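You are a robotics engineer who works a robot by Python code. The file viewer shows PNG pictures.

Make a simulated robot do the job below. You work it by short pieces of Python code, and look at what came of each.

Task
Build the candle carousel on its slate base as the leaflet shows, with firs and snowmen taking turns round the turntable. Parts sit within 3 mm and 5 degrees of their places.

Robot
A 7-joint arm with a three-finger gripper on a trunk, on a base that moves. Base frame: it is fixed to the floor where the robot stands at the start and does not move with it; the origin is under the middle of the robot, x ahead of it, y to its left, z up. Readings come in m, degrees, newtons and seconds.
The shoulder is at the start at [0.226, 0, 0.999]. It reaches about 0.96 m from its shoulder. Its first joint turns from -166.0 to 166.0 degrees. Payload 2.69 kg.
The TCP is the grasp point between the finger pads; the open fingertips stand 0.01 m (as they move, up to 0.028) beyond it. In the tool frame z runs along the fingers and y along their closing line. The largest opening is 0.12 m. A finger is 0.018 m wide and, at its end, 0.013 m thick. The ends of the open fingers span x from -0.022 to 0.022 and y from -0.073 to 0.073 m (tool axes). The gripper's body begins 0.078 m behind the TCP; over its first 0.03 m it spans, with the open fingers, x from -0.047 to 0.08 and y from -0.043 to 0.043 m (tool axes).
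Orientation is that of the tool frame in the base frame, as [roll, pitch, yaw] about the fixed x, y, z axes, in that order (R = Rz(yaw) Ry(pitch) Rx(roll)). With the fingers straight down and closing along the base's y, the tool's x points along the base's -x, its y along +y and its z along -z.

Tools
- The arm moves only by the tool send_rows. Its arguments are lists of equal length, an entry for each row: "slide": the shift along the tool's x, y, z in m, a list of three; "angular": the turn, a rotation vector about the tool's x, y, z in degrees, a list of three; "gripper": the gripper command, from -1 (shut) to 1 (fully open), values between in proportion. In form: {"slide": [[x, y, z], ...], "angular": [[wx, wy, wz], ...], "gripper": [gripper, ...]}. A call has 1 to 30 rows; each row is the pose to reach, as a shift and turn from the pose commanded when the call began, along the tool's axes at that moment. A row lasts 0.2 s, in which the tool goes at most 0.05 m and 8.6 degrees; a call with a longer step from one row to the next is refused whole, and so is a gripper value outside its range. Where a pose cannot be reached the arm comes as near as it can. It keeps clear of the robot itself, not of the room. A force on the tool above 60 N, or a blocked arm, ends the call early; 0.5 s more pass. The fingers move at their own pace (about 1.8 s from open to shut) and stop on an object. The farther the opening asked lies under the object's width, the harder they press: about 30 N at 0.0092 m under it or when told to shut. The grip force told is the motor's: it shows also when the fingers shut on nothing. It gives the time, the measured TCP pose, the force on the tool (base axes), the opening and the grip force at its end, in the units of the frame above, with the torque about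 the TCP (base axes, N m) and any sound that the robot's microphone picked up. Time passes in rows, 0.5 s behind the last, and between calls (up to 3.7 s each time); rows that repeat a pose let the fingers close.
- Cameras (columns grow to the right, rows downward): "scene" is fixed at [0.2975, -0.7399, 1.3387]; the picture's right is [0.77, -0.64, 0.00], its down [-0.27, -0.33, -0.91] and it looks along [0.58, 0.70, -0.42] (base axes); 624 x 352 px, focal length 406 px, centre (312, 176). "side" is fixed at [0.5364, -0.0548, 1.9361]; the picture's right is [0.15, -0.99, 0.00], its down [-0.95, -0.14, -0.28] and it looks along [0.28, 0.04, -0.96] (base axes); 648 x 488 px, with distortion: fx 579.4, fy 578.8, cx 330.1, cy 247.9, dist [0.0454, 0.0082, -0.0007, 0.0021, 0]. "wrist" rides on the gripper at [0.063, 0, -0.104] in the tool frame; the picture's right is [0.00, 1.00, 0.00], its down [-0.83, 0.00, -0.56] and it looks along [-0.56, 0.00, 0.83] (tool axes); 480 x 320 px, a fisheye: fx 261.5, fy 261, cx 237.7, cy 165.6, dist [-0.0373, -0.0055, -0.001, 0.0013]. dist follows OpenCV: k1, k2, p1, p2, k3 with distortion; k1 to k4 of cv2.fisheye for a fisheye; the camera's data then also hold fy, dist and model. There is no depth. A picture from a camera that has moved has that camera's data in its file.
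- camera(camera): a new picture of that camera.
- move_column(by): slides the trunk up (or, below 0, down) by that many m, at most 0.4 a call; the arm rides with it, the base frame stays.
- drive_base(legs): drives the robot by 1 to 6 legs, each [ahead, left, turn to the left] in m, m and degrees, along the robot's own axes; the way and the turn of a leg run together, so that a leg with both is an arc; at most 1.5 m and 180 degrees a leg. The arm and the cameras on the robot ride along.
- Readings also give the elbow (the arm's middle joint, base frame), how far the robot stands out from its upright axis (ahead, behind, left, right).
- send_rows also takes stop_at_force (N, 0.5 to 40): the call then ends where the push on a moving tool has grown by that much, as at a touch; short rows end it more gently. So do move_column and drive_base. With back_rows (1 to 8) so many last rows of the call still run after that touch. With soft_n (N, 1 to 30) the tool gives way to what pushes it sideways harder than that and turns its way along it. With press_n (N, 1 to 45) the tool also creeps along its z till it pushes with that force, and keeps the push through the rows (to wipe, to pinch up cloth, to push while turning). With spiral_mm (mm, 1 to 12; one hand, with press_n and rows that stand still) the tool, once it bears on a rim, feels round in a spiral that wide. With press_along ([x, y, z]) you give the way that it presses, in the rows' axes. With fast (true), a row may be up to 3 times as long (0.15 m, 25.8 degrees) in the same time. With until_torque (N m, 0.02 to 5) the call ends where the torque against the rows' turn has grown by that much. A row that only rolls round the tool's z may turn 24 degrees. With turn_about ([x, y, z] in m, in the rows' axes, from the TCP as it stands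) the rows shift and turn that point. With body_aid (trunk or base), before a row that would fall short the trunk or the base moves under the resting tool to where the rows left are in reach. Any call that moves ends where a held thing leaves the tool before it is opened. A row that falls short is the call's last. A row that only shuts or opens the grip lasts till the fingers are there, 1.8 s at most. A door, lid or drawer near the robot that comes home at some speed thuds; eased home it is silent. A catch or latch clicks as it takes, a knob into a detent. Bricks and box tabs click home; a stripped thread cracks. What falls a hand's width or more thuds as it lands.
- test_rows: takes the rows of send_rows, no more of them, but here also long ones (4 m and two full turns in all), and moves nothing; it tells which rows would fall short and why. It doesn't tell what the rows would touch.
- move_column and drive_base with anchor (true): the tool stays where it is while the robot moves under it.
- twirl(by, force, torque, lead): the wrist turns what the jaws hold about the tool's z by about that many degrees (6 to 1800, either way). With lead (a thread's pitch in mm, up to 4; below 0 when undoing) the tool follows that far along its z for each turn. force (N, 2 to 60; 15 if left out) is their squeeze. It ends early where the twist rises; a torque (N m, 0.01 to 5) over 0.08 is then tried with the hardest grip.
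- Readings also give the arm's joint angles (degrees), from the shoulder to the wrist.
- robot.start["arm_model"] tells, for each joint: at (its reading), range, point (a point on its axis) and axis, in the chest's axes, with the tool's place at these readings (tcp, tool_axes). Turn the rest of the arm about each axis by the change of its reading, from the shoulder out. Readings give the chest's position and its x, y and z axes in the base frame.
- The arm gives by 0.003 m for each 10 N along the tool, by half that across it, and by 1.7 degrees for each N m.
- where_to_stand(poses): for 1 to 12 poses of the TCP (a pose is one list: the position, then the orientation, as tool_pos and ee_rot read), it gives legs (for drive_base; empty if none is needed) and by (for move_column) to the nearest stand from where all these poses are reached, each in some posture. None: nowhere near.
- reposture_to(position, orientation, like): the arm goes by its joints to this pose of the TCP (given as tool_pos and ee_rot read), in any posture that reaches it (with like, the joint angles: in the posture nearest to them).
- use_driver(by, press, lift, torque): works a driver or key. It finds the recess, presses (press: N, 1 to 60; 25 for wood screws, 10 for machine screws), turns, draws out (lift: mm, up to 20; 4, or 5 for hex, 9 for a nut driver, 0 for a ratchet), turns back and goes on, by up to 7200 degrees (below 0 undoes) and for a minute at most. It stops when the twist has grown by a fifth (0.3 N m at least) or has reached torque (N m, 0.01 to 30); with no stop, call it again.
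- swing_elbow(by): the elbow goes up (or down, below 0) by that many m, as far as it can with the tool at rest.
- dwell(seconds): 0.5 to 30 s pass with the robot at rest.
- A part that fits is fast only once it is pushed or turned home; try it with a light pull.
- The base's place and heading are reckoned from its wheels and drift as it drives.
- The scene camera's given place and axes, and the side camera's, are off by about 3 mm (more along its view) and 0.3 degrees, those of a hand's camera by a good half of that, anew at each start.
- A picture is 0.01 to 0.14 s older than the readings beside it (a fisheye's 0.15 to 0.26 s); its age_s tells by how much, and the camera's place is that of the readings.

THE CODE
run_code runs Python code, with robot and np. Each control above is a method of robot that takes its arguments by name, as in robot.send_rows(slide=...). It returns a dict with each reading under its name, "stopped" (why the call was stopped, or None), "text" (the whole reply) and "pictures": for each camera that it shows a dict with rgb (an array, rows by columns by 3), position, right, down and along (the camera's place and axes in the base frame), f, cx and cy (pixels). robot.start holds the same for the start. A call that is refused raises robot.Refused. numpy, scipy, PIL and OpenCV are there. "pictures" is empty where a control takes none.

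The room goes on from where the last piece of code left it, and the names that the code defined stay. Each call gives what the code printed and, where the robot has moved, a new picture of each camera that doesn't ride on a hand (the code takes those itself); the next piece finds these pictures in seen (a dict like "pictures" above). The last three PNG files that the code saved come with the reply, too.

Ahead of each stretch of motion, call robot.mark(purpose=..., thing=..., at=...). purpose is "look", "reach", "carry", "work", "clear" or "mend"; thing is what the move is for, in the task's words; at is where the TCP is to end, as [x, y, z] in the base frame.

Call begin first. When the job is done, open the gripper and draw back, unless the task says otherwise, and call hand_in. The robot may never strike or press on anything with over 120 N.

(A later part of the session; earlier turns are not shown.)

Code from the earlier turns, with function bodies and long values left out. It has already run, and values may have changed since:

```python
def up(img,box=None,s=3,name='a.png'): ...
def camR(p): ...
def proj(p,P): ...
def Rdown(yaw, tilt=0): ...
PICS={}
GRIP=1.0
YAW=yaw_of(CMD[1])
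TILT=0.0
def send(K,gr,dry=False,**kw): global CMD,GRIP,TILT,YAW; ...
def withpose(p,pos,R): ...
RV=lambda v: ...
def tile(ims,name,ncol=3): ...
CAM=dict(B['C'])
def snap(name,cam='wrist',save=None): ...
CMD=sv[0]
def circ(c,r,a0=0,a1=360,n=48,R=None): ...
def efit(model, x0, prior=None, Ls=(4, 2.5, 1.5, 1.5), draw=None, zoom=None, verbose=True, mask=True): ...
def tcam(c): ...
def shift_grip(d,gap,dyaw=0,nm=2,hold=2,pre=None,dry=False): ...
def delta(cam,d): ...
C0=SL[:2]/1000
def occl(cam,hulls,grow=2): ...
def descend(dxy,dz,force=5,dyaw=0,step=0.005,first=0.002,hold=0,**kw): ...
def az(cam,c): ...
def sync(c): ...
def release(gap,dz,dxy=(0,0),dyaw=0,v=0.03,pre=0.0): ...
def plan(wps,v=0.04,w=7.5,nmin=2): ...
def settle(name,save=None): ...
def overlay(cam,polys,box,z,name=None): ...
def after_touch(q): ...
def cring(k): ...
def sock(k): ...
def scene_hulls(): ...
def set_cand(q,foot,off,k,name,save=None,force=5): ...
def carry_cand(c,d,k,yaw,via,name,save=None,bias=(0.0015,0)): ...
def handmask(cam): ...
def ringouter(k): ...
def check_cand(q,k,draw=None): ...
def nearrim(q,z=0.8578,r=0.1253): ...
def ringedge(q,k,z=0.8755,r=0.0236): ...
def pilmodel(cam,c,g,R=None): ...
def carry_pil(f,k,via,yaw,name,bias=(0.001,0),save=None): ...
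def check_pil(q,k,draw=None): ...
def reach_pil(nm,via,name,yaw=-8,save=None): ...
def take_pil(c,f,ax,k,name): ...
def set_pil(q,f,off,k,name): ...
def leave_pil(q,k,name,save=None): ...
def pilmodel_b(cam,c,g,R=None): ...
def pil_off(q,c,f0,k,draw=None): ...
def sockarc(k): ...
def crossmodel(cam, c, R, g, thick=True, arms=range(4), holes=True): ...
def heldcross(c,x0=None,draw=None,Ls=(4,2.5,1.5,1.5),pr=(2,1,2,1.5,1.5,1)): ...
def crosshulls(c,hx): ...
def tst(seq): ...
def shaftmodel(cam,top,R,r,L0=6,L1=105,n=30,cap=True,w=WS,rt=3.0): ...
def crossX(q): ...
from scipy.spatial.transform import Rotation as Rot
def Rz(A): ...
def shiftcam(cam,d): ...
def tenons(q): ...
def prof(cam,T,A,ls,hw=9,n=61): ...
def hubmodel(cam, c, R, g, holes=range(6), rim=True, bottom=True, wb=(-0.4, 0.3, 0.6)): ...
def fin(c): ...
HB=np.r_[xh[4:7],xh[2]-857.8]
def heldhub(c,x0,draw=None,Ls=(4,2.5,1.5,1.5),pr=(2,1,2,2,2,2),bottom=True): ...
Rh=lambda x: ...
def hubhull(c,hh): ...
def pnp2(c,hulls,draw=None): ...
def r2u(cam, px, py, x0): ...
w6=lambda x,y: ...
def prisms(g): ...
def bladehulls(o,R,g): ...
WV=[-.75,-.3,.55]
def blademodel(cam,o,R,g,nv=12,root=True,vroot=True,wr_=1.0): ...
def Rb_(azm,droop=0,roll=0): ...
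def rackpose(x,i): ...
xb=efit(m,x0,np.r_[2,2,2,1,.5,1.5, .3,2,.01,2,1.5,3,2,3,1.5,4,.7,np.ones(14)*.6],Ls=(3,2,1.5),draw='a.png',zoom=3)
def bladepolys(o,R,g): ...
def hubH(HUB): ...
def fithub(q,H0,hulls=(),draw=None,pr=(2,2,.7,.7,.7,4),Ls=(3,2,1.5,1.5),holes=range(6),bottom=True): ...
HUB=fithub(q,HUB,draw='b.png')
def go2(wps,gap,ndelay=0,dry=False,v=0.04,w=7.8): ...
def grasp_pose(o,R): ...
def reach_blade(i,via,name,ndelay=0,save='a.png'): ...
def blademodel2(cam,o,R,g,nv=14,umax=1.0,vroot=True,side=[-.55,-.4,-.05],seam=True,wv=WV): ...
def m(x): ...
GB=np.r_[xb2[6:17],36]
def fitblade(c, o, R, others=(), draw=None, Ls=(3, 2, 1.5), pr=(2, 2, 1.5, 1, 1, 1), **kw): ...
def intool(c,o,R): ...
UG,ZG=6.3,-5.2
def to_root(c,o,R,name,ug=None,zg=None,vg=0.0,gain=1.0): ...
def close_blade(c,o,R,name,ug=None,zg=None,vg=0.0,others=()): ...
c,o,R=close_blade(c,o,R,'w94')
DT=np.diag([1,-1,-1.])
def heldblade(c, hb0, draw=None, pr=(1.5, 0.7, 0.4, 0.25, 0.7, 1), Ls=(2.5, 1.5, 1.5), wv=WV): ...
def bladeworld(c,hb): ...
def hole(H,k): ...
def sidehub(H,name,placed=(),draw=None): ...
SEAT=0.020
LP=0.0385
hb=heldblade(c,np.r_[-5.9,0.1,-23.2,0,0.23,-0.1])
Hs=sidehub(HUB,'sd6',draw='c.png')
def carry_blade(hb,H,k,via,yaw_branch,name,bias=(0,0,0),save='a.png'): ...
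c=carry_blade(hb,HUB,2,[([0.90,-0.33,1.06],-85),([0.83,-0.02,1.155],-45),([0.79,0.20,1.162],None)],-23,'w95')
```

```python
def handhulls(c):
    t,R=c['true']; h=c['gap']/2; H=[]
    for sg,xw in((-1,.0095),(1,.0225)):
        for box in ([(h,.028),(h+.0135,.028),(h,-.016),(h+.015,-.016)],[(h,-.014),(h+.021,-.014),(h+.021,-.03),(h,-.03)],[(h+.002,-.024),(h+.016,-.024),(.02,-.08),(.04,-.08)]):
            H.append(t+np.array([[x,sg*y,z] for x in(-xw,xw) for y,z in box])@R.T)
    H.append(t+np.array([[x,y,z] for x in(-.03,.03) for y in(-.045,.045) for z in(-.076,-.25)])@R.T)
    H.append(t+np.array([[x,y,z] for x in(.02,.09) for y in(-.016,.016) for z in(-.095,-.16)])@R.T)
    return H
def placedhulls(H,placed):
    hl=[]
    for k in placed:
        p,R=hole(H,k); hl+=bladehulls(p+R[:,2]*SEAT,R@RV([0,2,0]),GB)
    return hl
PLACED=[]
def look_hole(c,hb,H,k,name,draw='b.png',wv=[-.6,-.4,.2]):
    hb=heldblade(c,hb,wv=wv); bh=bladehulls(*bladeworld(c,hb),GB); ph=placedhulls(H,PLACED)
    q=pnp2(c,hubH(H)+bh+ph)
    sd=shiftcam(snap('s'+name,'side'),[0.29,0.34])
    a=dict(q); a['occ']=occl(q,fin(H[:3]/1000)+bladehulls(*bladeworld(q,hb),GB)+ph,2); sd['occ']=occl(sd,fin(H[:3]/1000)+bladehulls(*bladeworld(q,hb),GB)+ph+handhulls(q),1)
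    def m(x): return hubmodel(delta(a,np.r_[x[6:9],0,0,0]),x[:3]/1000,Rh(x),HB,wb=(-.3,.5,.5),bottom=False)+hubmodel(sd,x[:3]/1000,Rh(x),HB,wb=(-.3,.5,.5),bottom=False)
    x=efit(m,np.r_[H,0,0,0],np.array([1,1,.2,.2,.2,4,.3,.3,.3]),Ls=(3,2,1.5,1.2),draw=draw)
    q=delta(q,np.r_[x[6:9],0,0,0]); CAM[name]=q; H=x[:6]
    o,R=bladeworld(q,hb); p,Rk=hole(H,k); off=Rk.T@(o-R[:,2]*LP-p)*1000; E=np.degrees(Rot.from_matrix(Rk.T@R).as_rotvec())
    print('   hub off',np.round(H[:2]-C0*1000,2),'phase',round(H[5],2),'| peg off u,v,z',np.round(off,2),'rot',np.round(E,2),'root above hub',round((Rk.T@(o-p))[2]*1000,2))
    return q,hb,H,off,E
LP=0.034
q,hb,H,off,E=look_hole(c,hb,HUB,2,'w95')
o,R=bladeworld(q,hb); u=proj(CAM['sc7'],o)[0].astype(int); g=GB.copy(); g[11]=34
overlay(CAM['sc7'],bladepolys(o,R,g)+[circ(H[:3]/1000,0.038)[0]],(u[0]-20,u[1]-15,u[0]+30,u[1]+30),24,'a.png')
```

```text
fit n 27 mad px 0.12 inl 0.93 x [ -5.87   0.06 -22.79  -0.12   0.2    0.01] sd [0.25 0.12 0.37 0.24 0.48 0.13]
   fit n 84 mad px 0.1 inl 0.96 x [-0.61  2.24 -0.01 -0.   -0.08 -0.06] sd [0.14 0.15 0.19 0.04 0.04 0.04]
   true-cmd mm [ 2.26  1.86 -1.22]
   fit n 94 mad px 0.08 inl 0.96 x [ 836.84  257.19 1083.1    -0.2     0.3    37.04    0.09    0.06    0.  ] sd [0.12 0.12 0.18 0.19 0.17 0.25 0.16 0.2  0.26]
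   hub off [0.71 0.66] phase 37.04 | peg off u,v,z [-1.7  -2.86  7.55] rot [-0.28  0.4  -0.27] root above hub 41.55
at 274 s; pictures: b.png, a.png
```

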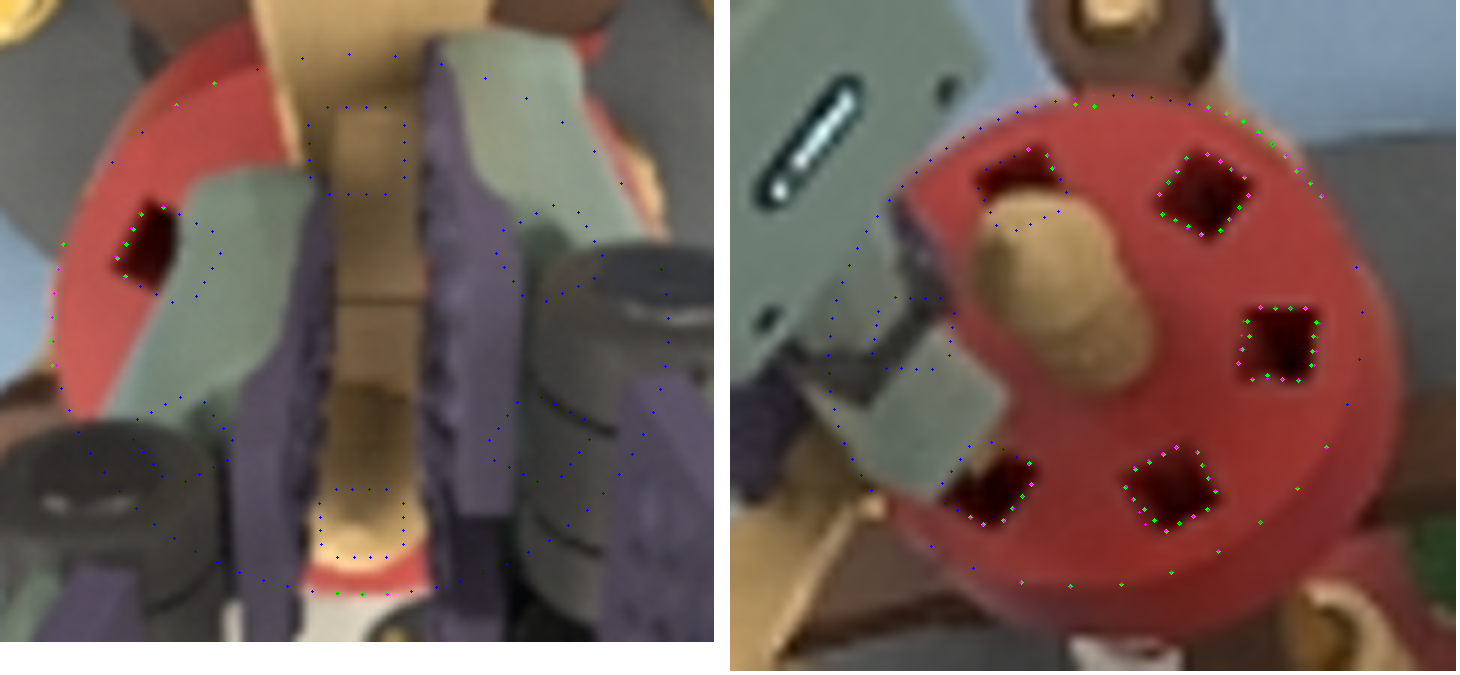

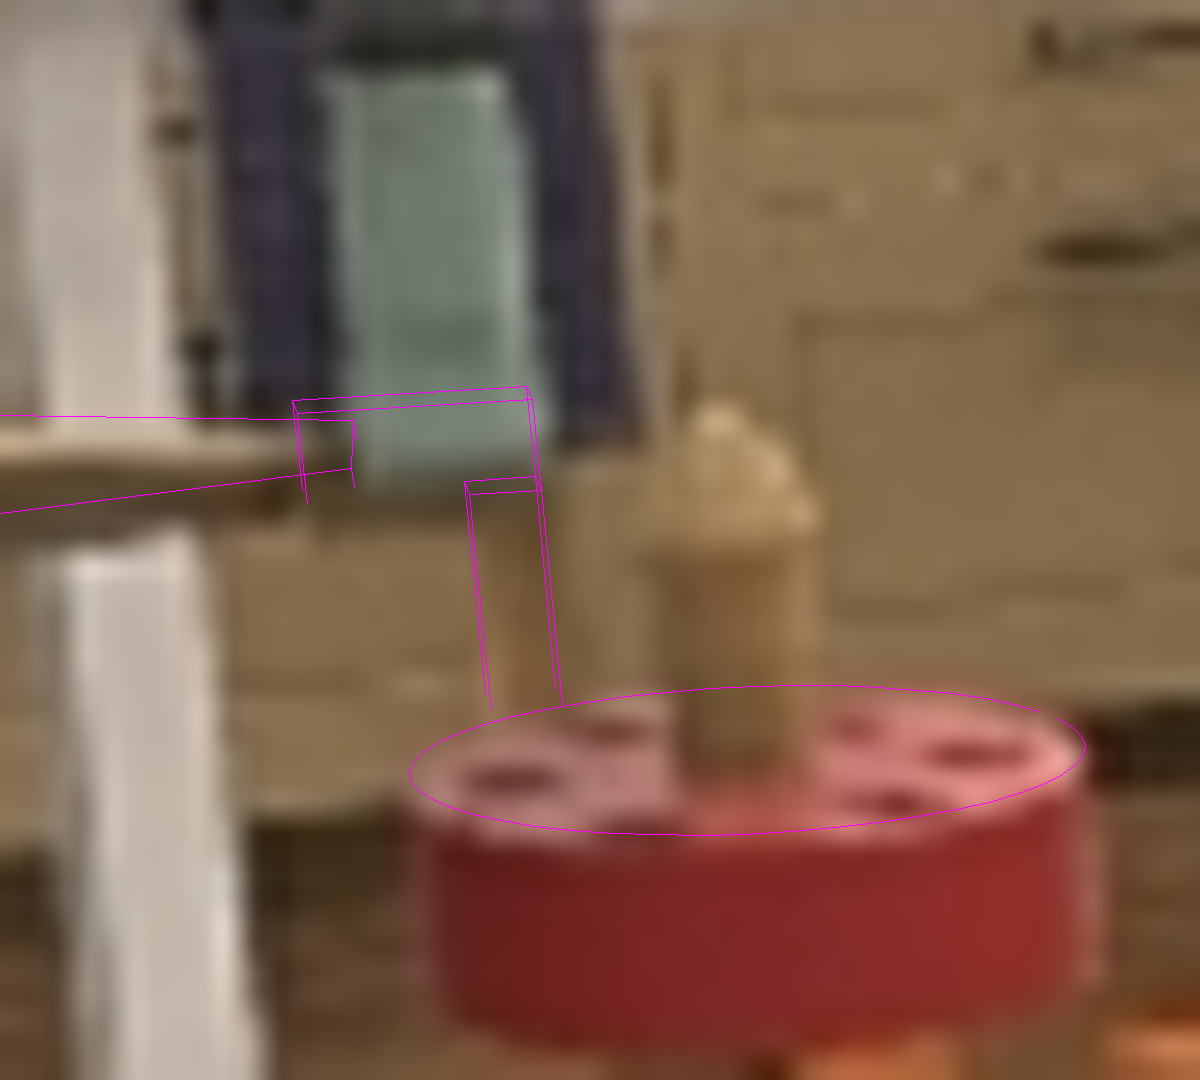

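```python
def nudge(q,H,k,off,E,zto,name,gain=1.0):
    p,Rk=hole(H,k); sync(q); d=Rk@np.array([-off[0]*gain,-off[1]*gain,min(0,zto-off[2])])/1000
    K=plan([(CMD[0]+d,YAW-E[2],TILT)],v=0.006); send(K,[GRIP]*len(K)); return settle(name)
c=nudge(q,H,2,off,E,2.5,'w96'); q,hb,H,off,E=look_hole(c,hb,H,2,'w96',draw=None)
```

```text
t 274.8 stop None p [0.8075, 0.2693, 1.1444] rot [-179.9, -0.2, 157.3] F [0.2, 1.0, 0.4] M [-0.02, 0.02, -0.02] gap 0.0081 gf 30.1 q [-53.2, 118.8, 72.2, 71.7, -114.1, -114.1, 20.0] chest z 1.0379
    joints allow a turn about the tool's z of: [150.0, -190.0]
    meas-cmd mm [ 0.2 -0.6  1.9] deg [-0.1   0.03  0.05]
    rest F [0.04, -0.13, 0.12] gap 0.0081
     w96 est-cmd mm [-0.3 -0.2  2. ] deg [-0.15  0.01  0.08]
   fit n 28 mad px 0.18 inl 0.96 x [ -5.99   0.08 -22.55  -0.12   0.72  -0.01] sd [0.24 0.12 0.37 0.24 0.4  0.13]
   fit n 95 mad px 0.16 inl 0.93 x [ 0.55  0.72 -0.91 -0.02 -0.08 -0.09] sd [0.13 0.14 0.18 0.04 0.04 0.04]
   true-cmd mm [0.27 0.54 1.04]
   fit n 79 mad px 0.09 inl 0.96 x [ 836.76  257.13 1083.11   -0.23    0.38   37.31    0.15    0.13    0.07] sd [0.13 0.12 0.18 0.2  0.19 0.3  0.19 0.22 0.26]
   hub off [0.64 0.6 ] phase 37.31 | peg off u,v,z [-0.52 -1.04  3.82] rot [-0.35  0.91 -0.09] root above hub 37.82
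at 275 s; pictures: scene, side
```

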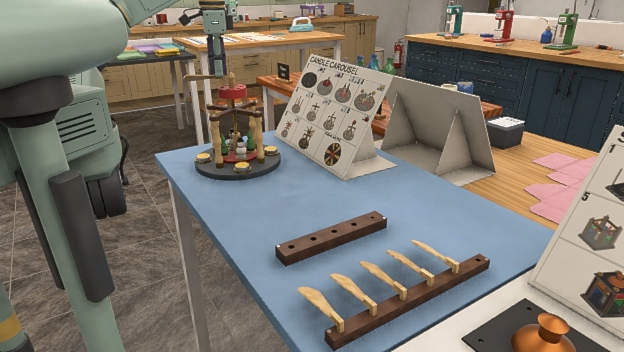

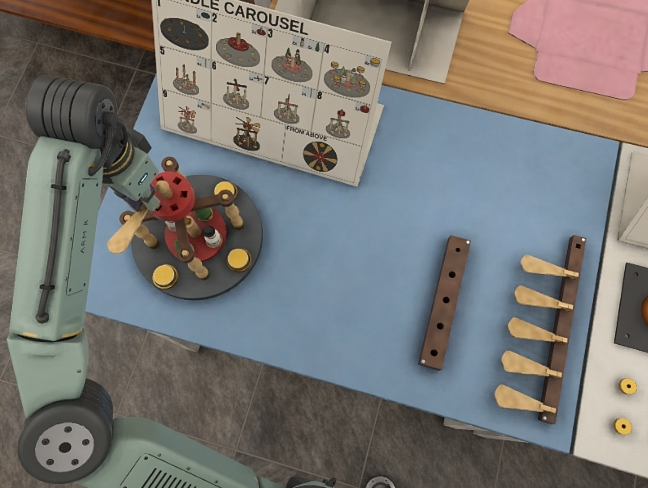

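```python
hb0=np.r_[-5.83,0.11,-23.04,-0.05,0.21,-0.08]
p,Rk=hole(H,2); sync(q); d=Rk@np.array([0.2,0.9,0])/1000
r=descend(d[:2],0.028,force=3,step=0.002,first=0.0005)
c=settle('w97',save='a.png'); q,hb,H,off,E=look_hole(c,hb0,H,2,'w97',draw='b.png')
snap('sc8','scene'); up(PICS['sc8']['rgb'],(180,30,280,130),12,'c.png')
```

```text
t 278.4 stop stopped in row 13: the force on the tool changed by as much as was asked; the commanded pose now lies on the row's line, as far along as the tool got p [0.8073, 0.2683, 1.1241] rot [-179.9, -0.2, 157.3] F [-0.1, -0.3, 0.9] M [0.02, -0.02, -0.01] gap 0.0081 gf 29.9 q [-54.5, 117.5, 72.8, 75.0, -114.1, -112.1, 18.8] chest z 1.0374
    joints allow a turn about the tool's z of: [150.0, -190.0] | stopped in row 13: the force on the tool changed by as much as was asked; the commanded pose now lies on the row's line, as far along as the tool got
    meas-cmd mm [ 0.1 -1.5  8.5] deg [-0.1   0.03  0.05]
    rest F [-0.32, 0.13, 0.5] gap 0.0081
     w97 est-cmd mm [-1.3 -1.9  0.8] deg [-0.1   0.02  0.08]
   fit n 27 mad px 0.13 inl 0.93 x [ -6.19   0.03 -22.76  -0.08   0.61   0.08] sd [0.24 0.12 0.38 0.24 0.39 0.13]
   fit n 95 mad px 0.12 inl 0.92 x [ 0.84  1.57 -0.42 -0.04 -0.13 -0.1 ] sd [0.11 0.11 0.14 0.04 0.04 0.04]
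   true-cmd mm [-0.49 -0.37  0.38]
   fit n 64 mad px 0.1 inl 0.97 x [ 836.75  256.37 1083.11   -0.22    0.32   38.03    0.03    0.03   -0.  ] sd [0.14 0.13 0.19 0.2  0.19 0.36 0.26 0.24 0.3 ]
   hub off [ 0.62 -0.15] phase 38.03 | peg off u,v,z [  0.01  -0.84 -15.5 ] rot [-0.31  0.76 -0.73] root above hub 18.5
at 279 s; pictures: scene, side, a.png, b.png, c.png
```

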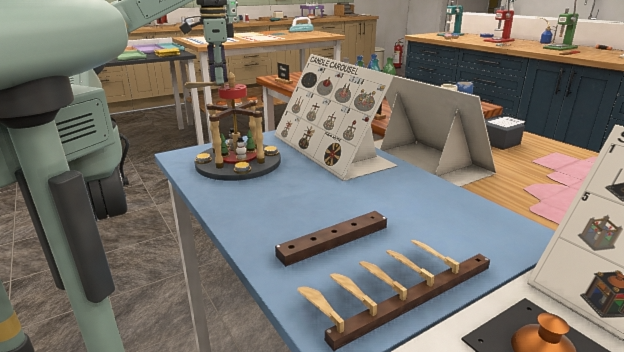

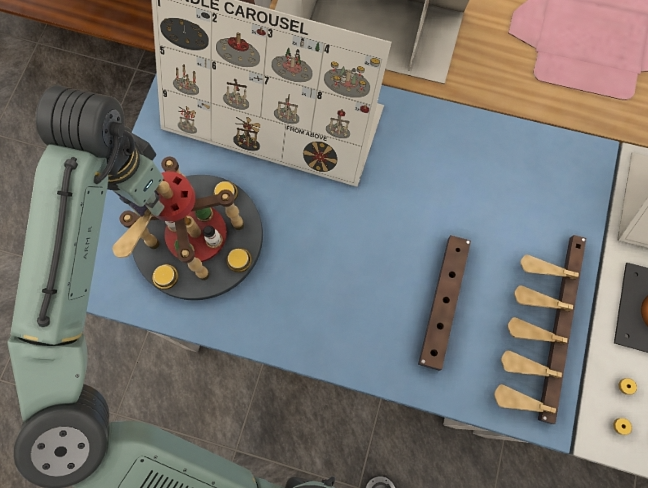

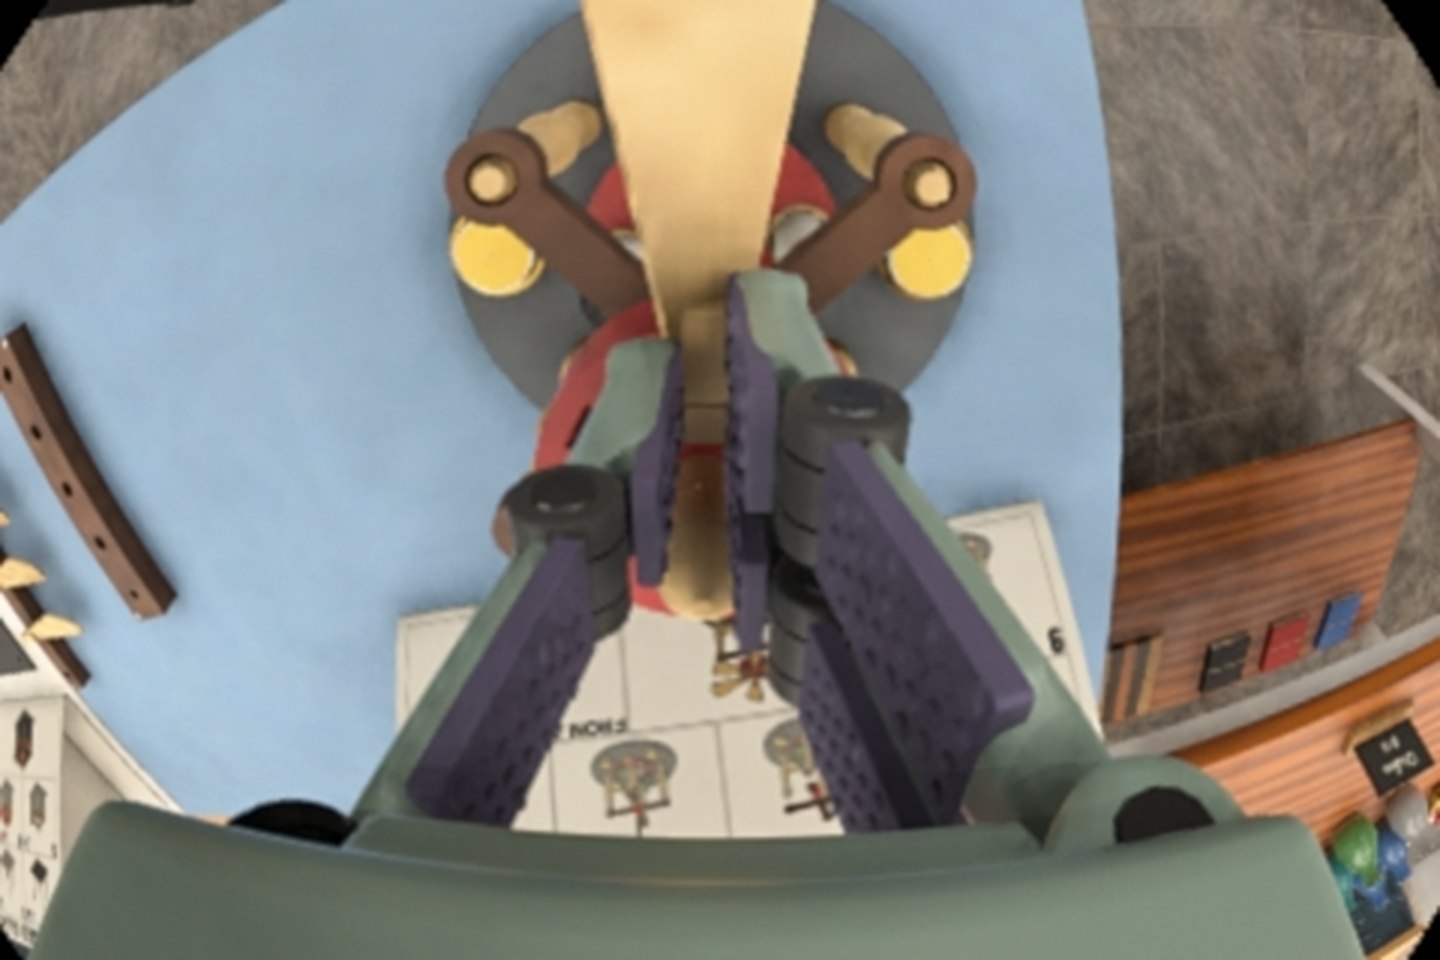

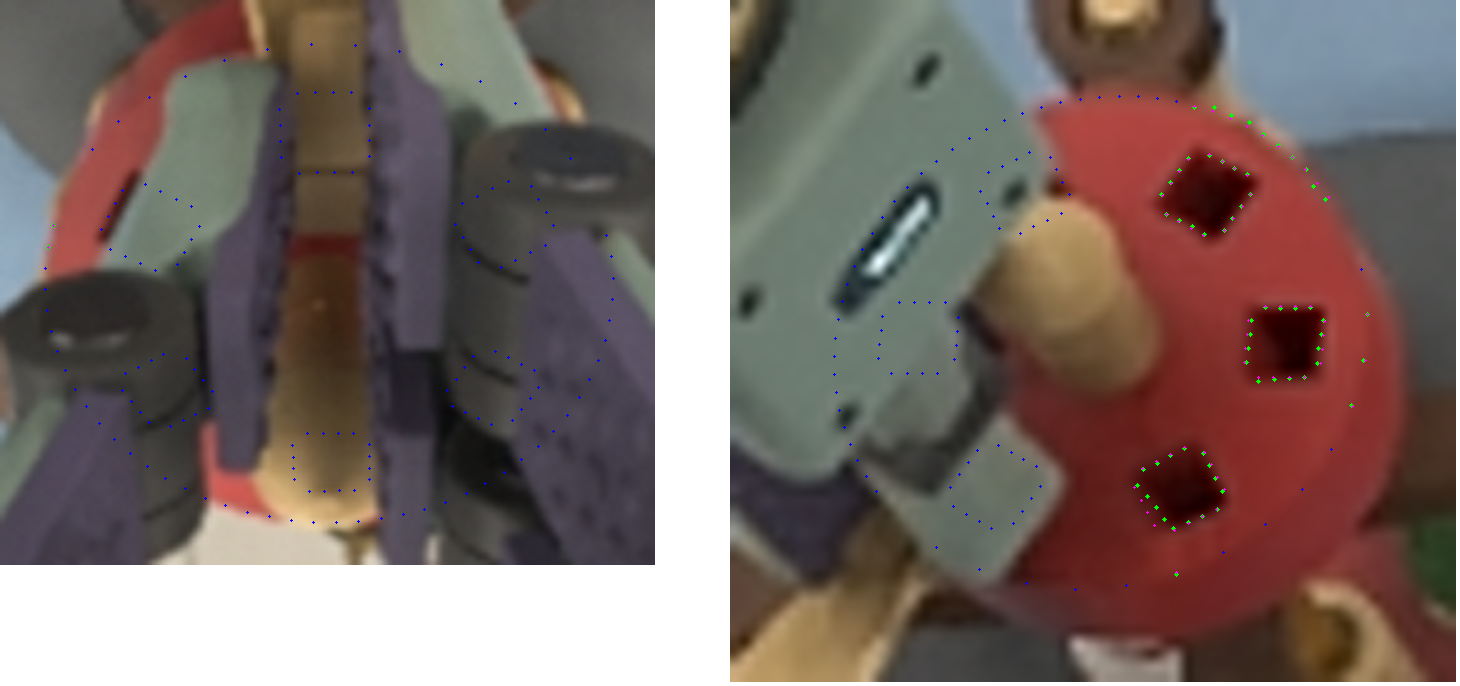

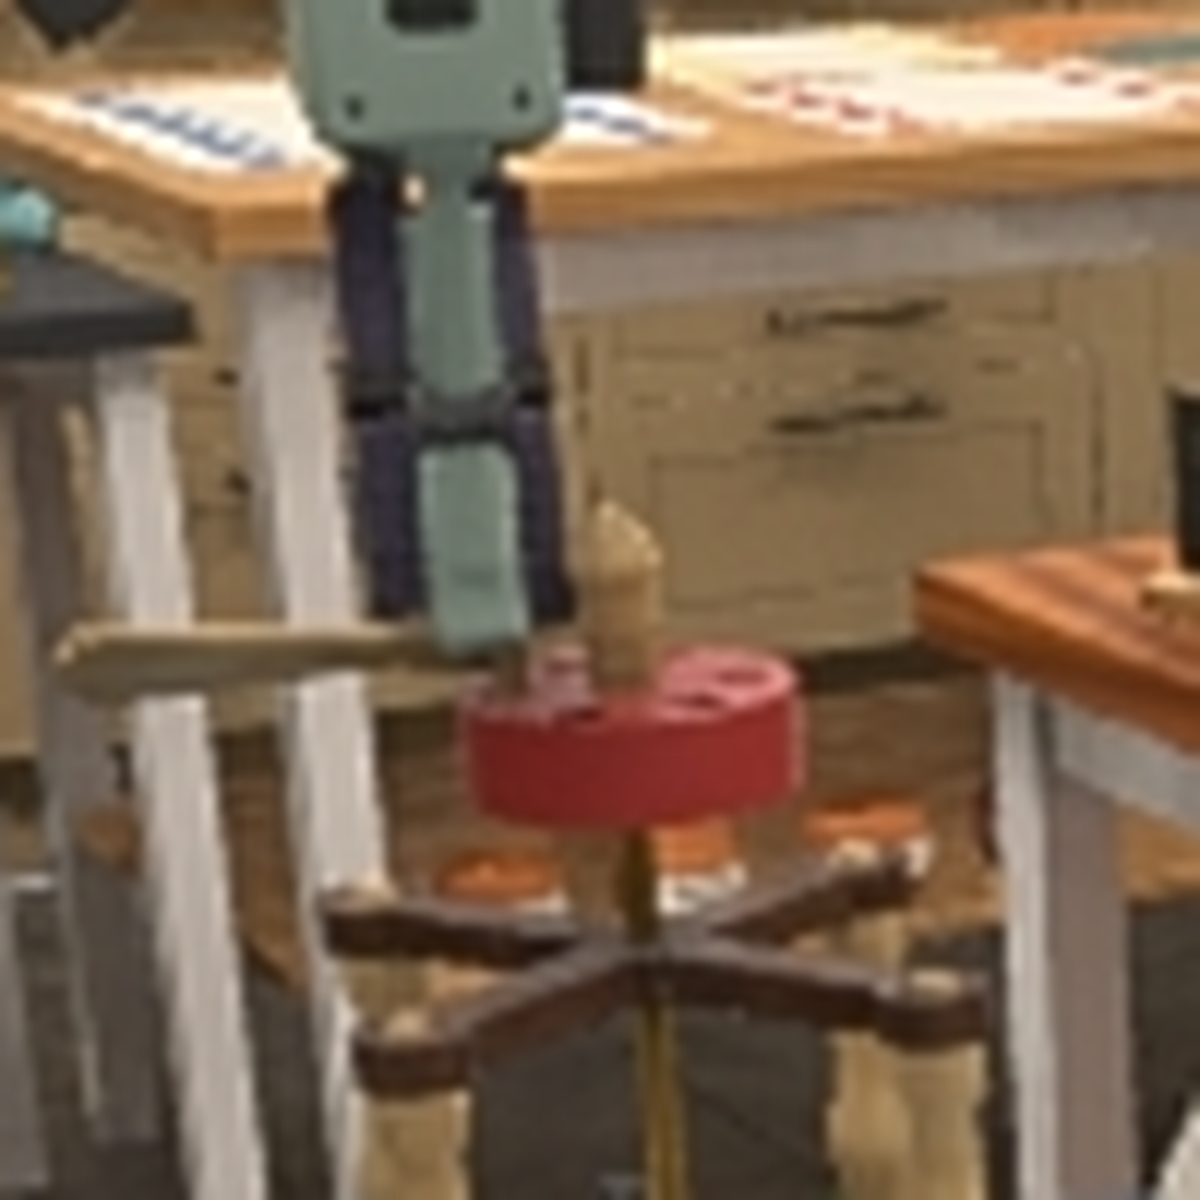

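```python
ims=[]
for n,Hh in (('w91',HUB),('w86',np.r_[1033.01,-344.35,882.95,0,0,10.32])):
    cam=dict(CAM[n]); cam['rgb']=np.clip((PICS[n]['rgb'].astype(float)/255)**0.45*330-40,0,255).astype(np.uint8)
    ks=sorted(range(6),key=lambda k:np.linalg.norm(hole(Hh,k)[0]-cam['position']))[:2]
    for k in ks:
        p,R=hole(Hh,k); sq=lambda a,z:p+np.array([[a,a,z],[a,-a,z],[-a,-a,z],[-a,a,z],[a,a,z]])@R.T/1000
        u=proj(cam,p)[0].astype(int); b=(u[0]-17,u[1]-17,u[0]+17,u[1]+17)
        ims.append(overlay(cam,[sq(5.45,0),sq(4.3,-16)],b,20))
tile(ims,'a.png',2)
```

```text
at 279 s; pictures: a.png
```

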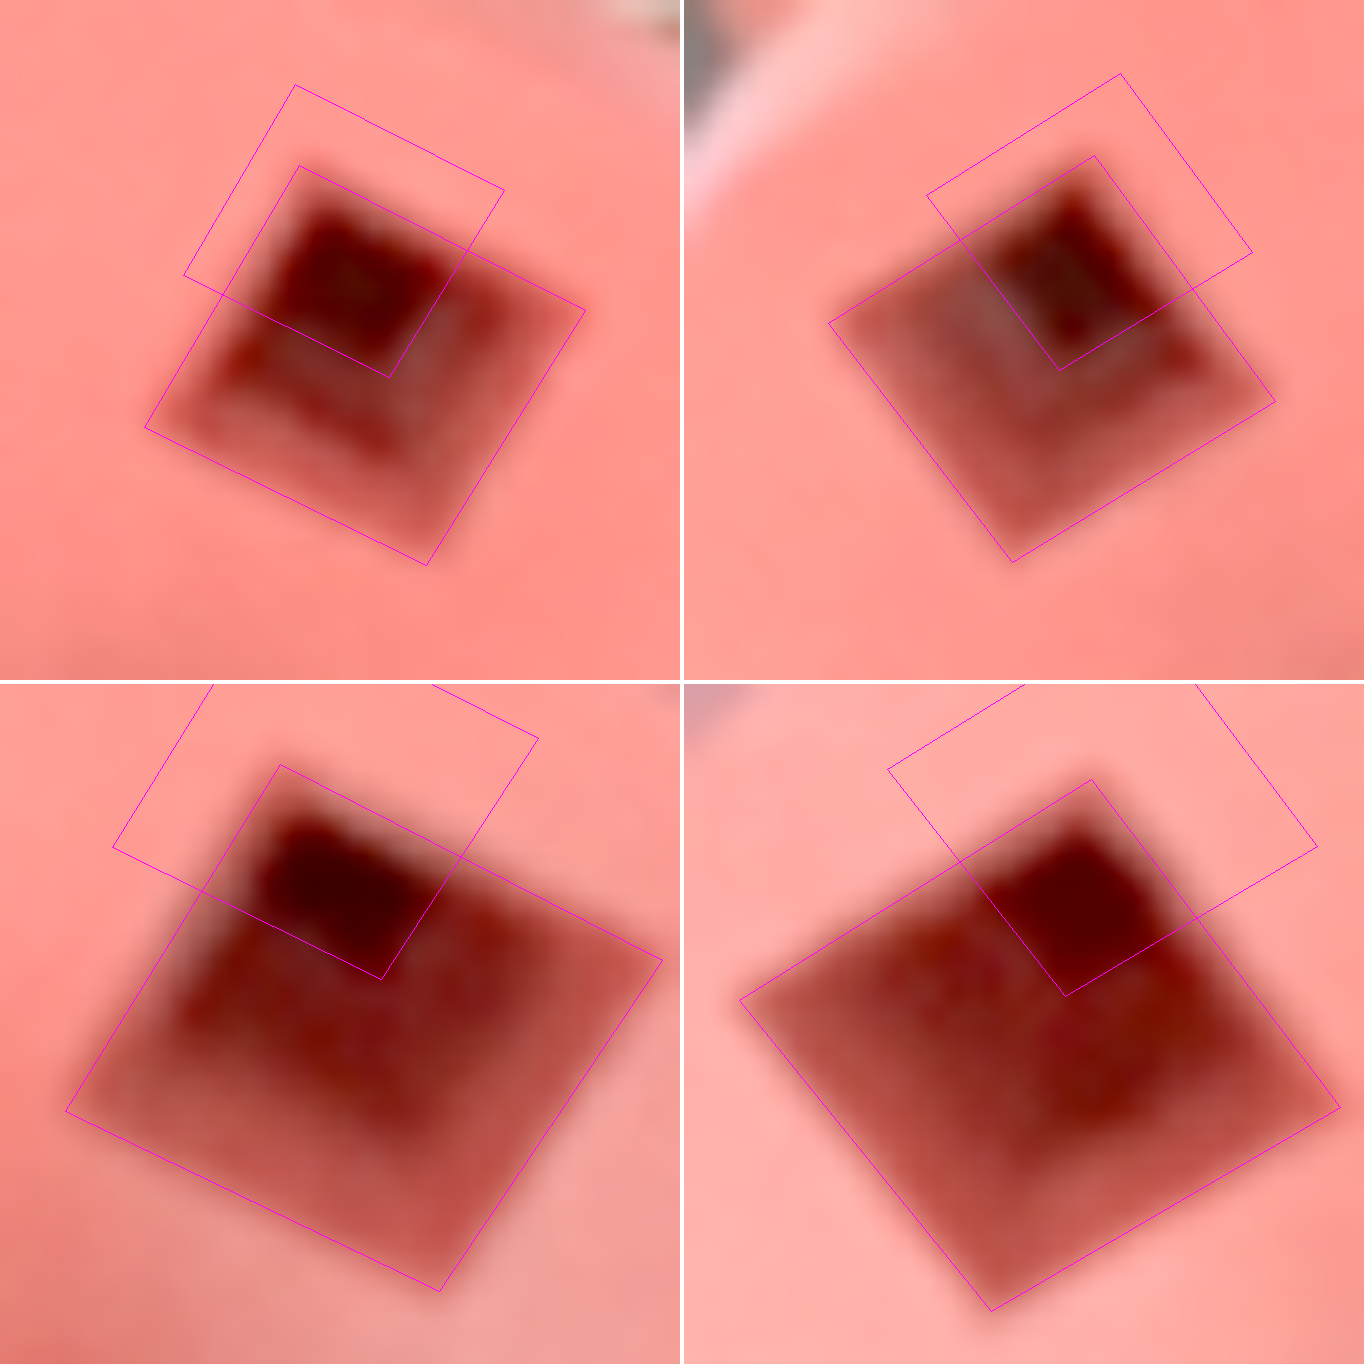

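```python
SEAT=0.018; HUB=H.copy()
def leave_blade(q,H,k,name,gap=0.020,dz=0.037,save='b.png'):
    after_touch(q); robot.mark(purpose='clear',thing='blade',at=list(np.round(CMD[0]+[0,0,dz],3)))
    release(gap,dz); c=settle(name,save=save); PLACED.append(k)
    return check_blades(c,H,name,[k])
def check_blades(c,H,name,ks,draw='c.png'):
    ph=placedhulls(H,PLACED); q=pnp2(c,hubH(H)+ph)
    sd=shiftcam(snap('s'+name,'side'),[0.29,0.34])
    a=dict(q); a['occ']=occl(q,fin(H[:3]/1000)+ph,2); sd['occ']=occl(sd,fin(H[:3]/1000)+ph+handhulls(q),1)
    H=efit(lambda x:hubmodel(a,x[:3]/1000,Rh(x),HB,wb=(-.3,.5,.5),bottom=False)+hubmodel(sd,x[:3]/1000,Rh(x),HB,wb=(-.3,.5,.5),bottom=False),H,np.array([1,1,.2,.4,.4,4]),Ls=(3,2,1.5,1.2))
    print('   hub off',np.round(H[:2]-C0*1000,2),'tilt',np.round(H[3:5],2),'phase',round(H[5],2)); sd['occ']=occl(sd,handhulls(q),1)
    for k in ks:
        p,Rk=hole(H,k); o=p+Rk[:,2]*SEAT
        x=efit(lambda x:blademodel2(q,o+Rk@x[:3]/1000,Rk@RV(x[3:]),GB,wv=[-.6,-.4,.2])+blademodel(sd,o+Rk@x[:3]/1000,Rk@RV(x[3:]),GB,root=False,vroot=False),np.r_[0.5,0,0,0,1.5,0],np.array([1,1,2,2,2,2]),Ls=(4,2.5,1.5),draw=draw,verbose=False)
        print('   blade',k,'off u,v,z',np.round(x[:3],2),'roll,droop,yaw',np.round(x[3:],2))
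    CAM[name]=q; return H
HUB=leave_blade(q,HUB,2,'w98')
```

```text
t 280.8 stop None p [0.8074, 0.2689, 1.1622] rot [-179.8, -0.1, 157.3] F [-0.1, 0.3, 0.0] M [0.01, 0.0, 0.02] gap 0.0203 gf 0.0 q [-52.3, 120.9, 72.8, 68.7, -115.4, -115.2, 21.4] chest z 1.0379
    joints allow a turn about the tool's z of: [150.0, -190.0]
    meas-cmd mm [ 0.6 -0.6  1.7] deg [-0.23 -0.02  0.05]
    rest F [-0.26, -0.2, -0.43] gap 0.0203
     w98 est-cmd mm [ 0.4 -0.7  1.1] deg [-0.18 -0.07  0.06]
   fit n 79 mad px 0.2 inl 0.84 x [-0.08  1.06 -0.21 -0.   -0.06 -0.02] sd [0.17 0.2  0.24 0.05 0.05 0.06]
   true-cmd mm [0.32 0.38 0.86]
   fit n 89 mad px 0.09 inl 0.98 x [ 834.56  257.71 1083.24   -0.32   -0.47   37.67] sd [0.12 0.12 0.18 0.32 0.29 0.3 ]
   hub off [-1.57  1.19] tilt [-0.32 -0.47] phase 37.67
   blade 2 off u,v,z [ 1.82 -0.61 -1.5 ] roll,droop,yaw [ 0.34  4.15 -0.48]
at 281 s; pictures: scene, side, b.png, c.png
```

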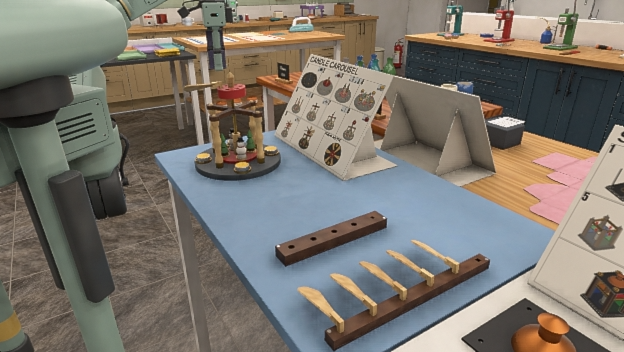

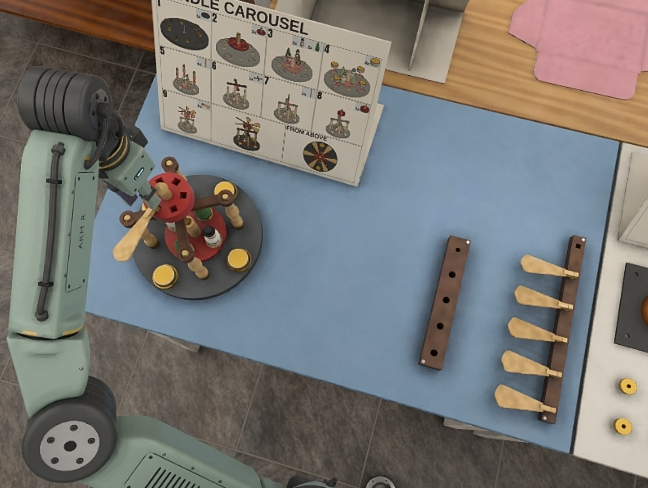

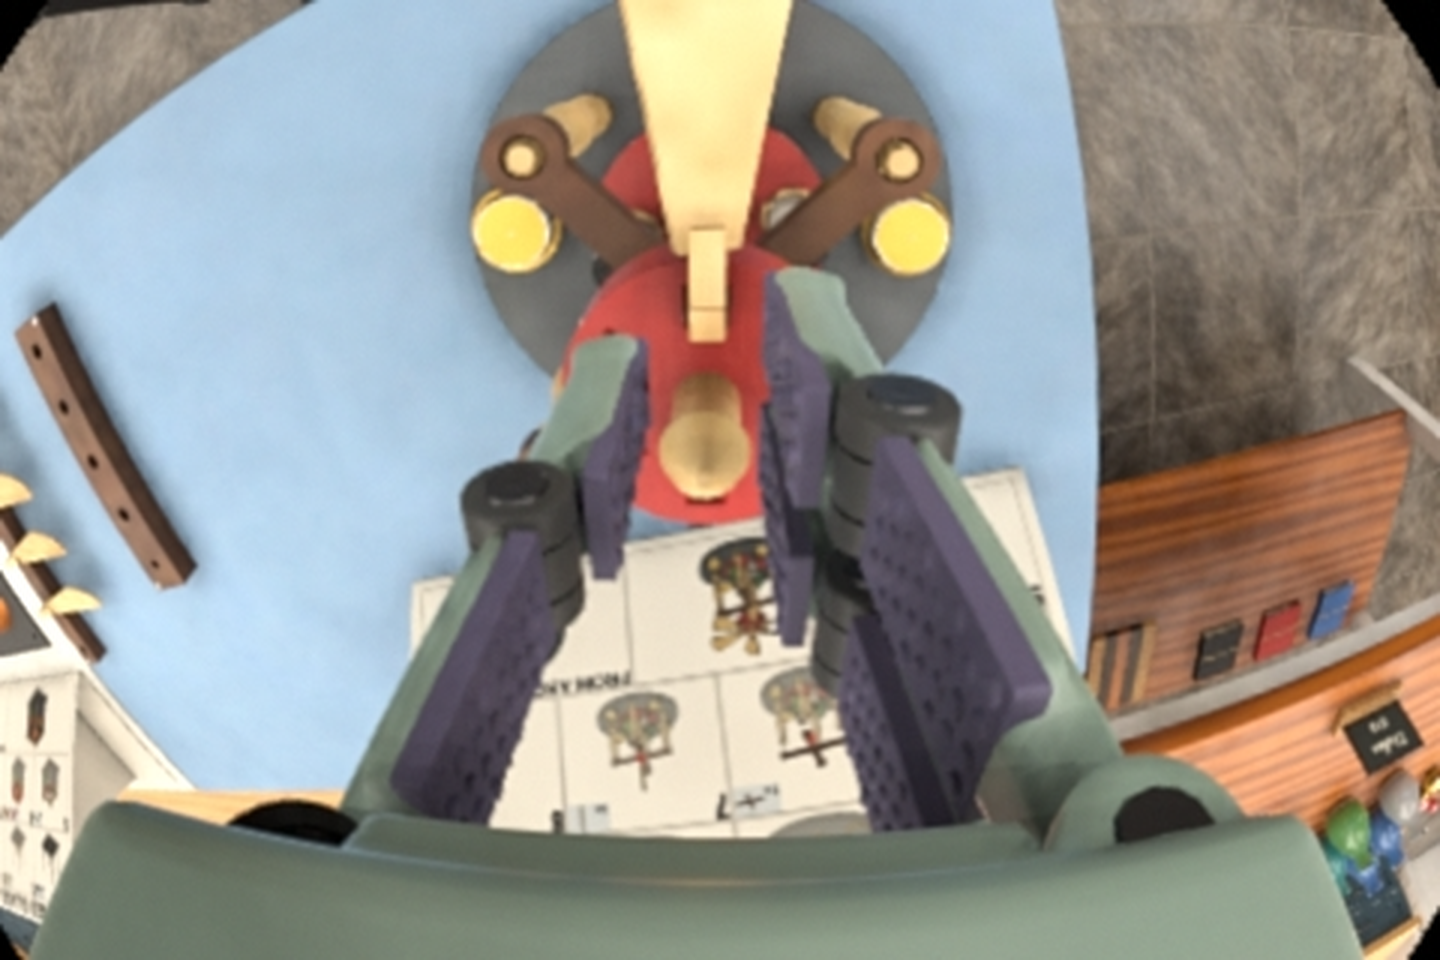

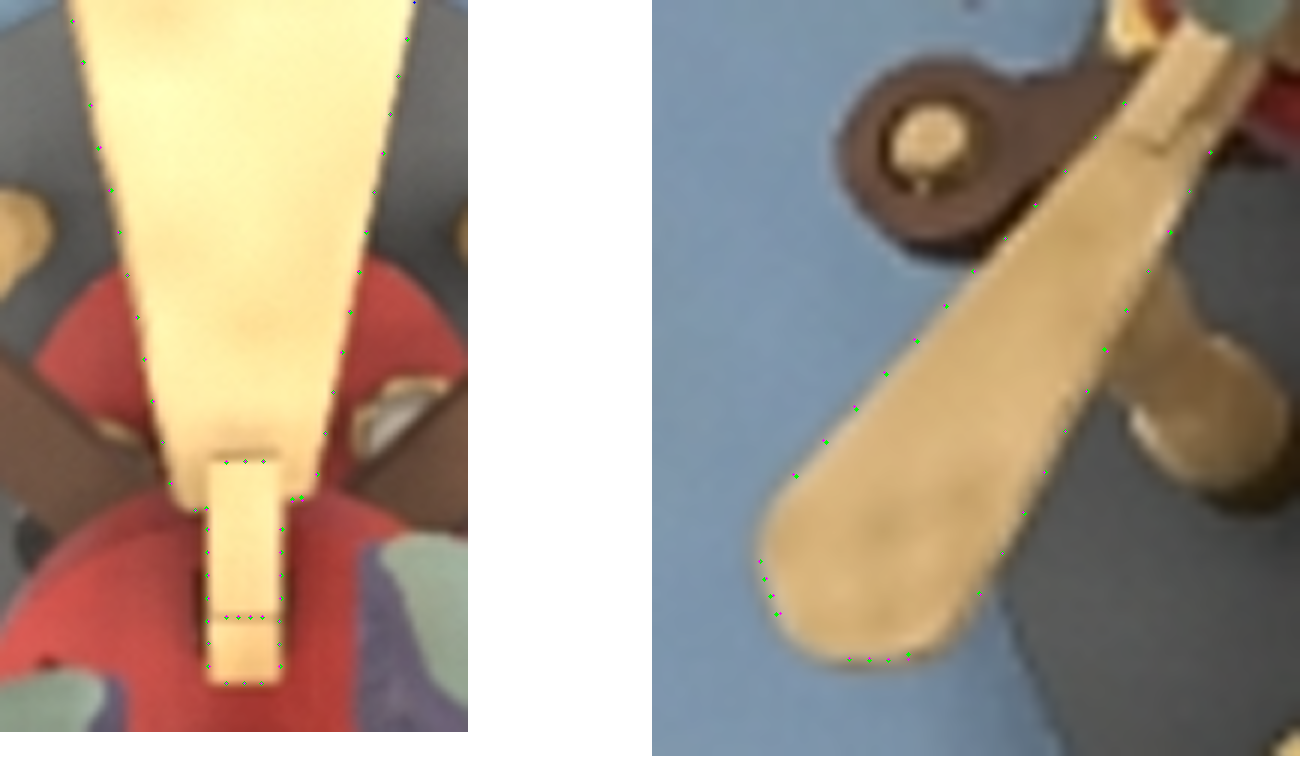

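```python
def nb(i): return tuple(j for j in(-1,-2) if i+j>=0)
c=reach_blade(4,[([0.815,0.10,1.165],-38,0),([0.84,-0.2,1.12],-75,-1)],'w99')
o,R=rackpose(xb,4); o,R=fitblade(c,o,R,others=nb(4),Ls=(8,4,2,1.5),pr=(3,3,1.5,.5,.7,.7),draw='b.png'); B,E=intool(c,o,R)
```

```text
t 286.3 stop None p [0.8582, -0.4489, 0.9307] rot [-179.9, 2.1, 82.3] F [-0.6, 0.1, -0.7] M [-0.02, 0.0, -0.04] gap 0.0243 gf 0.0 q [29.1, 103.3, 88.3, 71.2, -103.0, -93.9, 22.0] chest z 1.0382
    joints allow a turn about the tool's z of: [150.0, -200.0]
    meas-cmd mm [-1.  -1.9  0.9] deg [ 0.01  0.1  -0.38]
    rest F [-0.33, 0.02, 0.37] gap 0.0243
     w99 est-cmd mm [-2.  -2.   0.9] deg [-0.02  0.11 -0.26]
   fit n 160 mad px 0.09 inl 0.99 x [-1.33  0.61  0.26  0.09  0.41 -0.01] sd [0.05 0.1  0.19 0.08 0.11 0.05]
   TCP in blade frame u,v,tip z [2.93 0.39 6.35] rot [ 0.02 -0.37 -0.24]
at 287 s; pictures: scene, side, a.png, b.png
```

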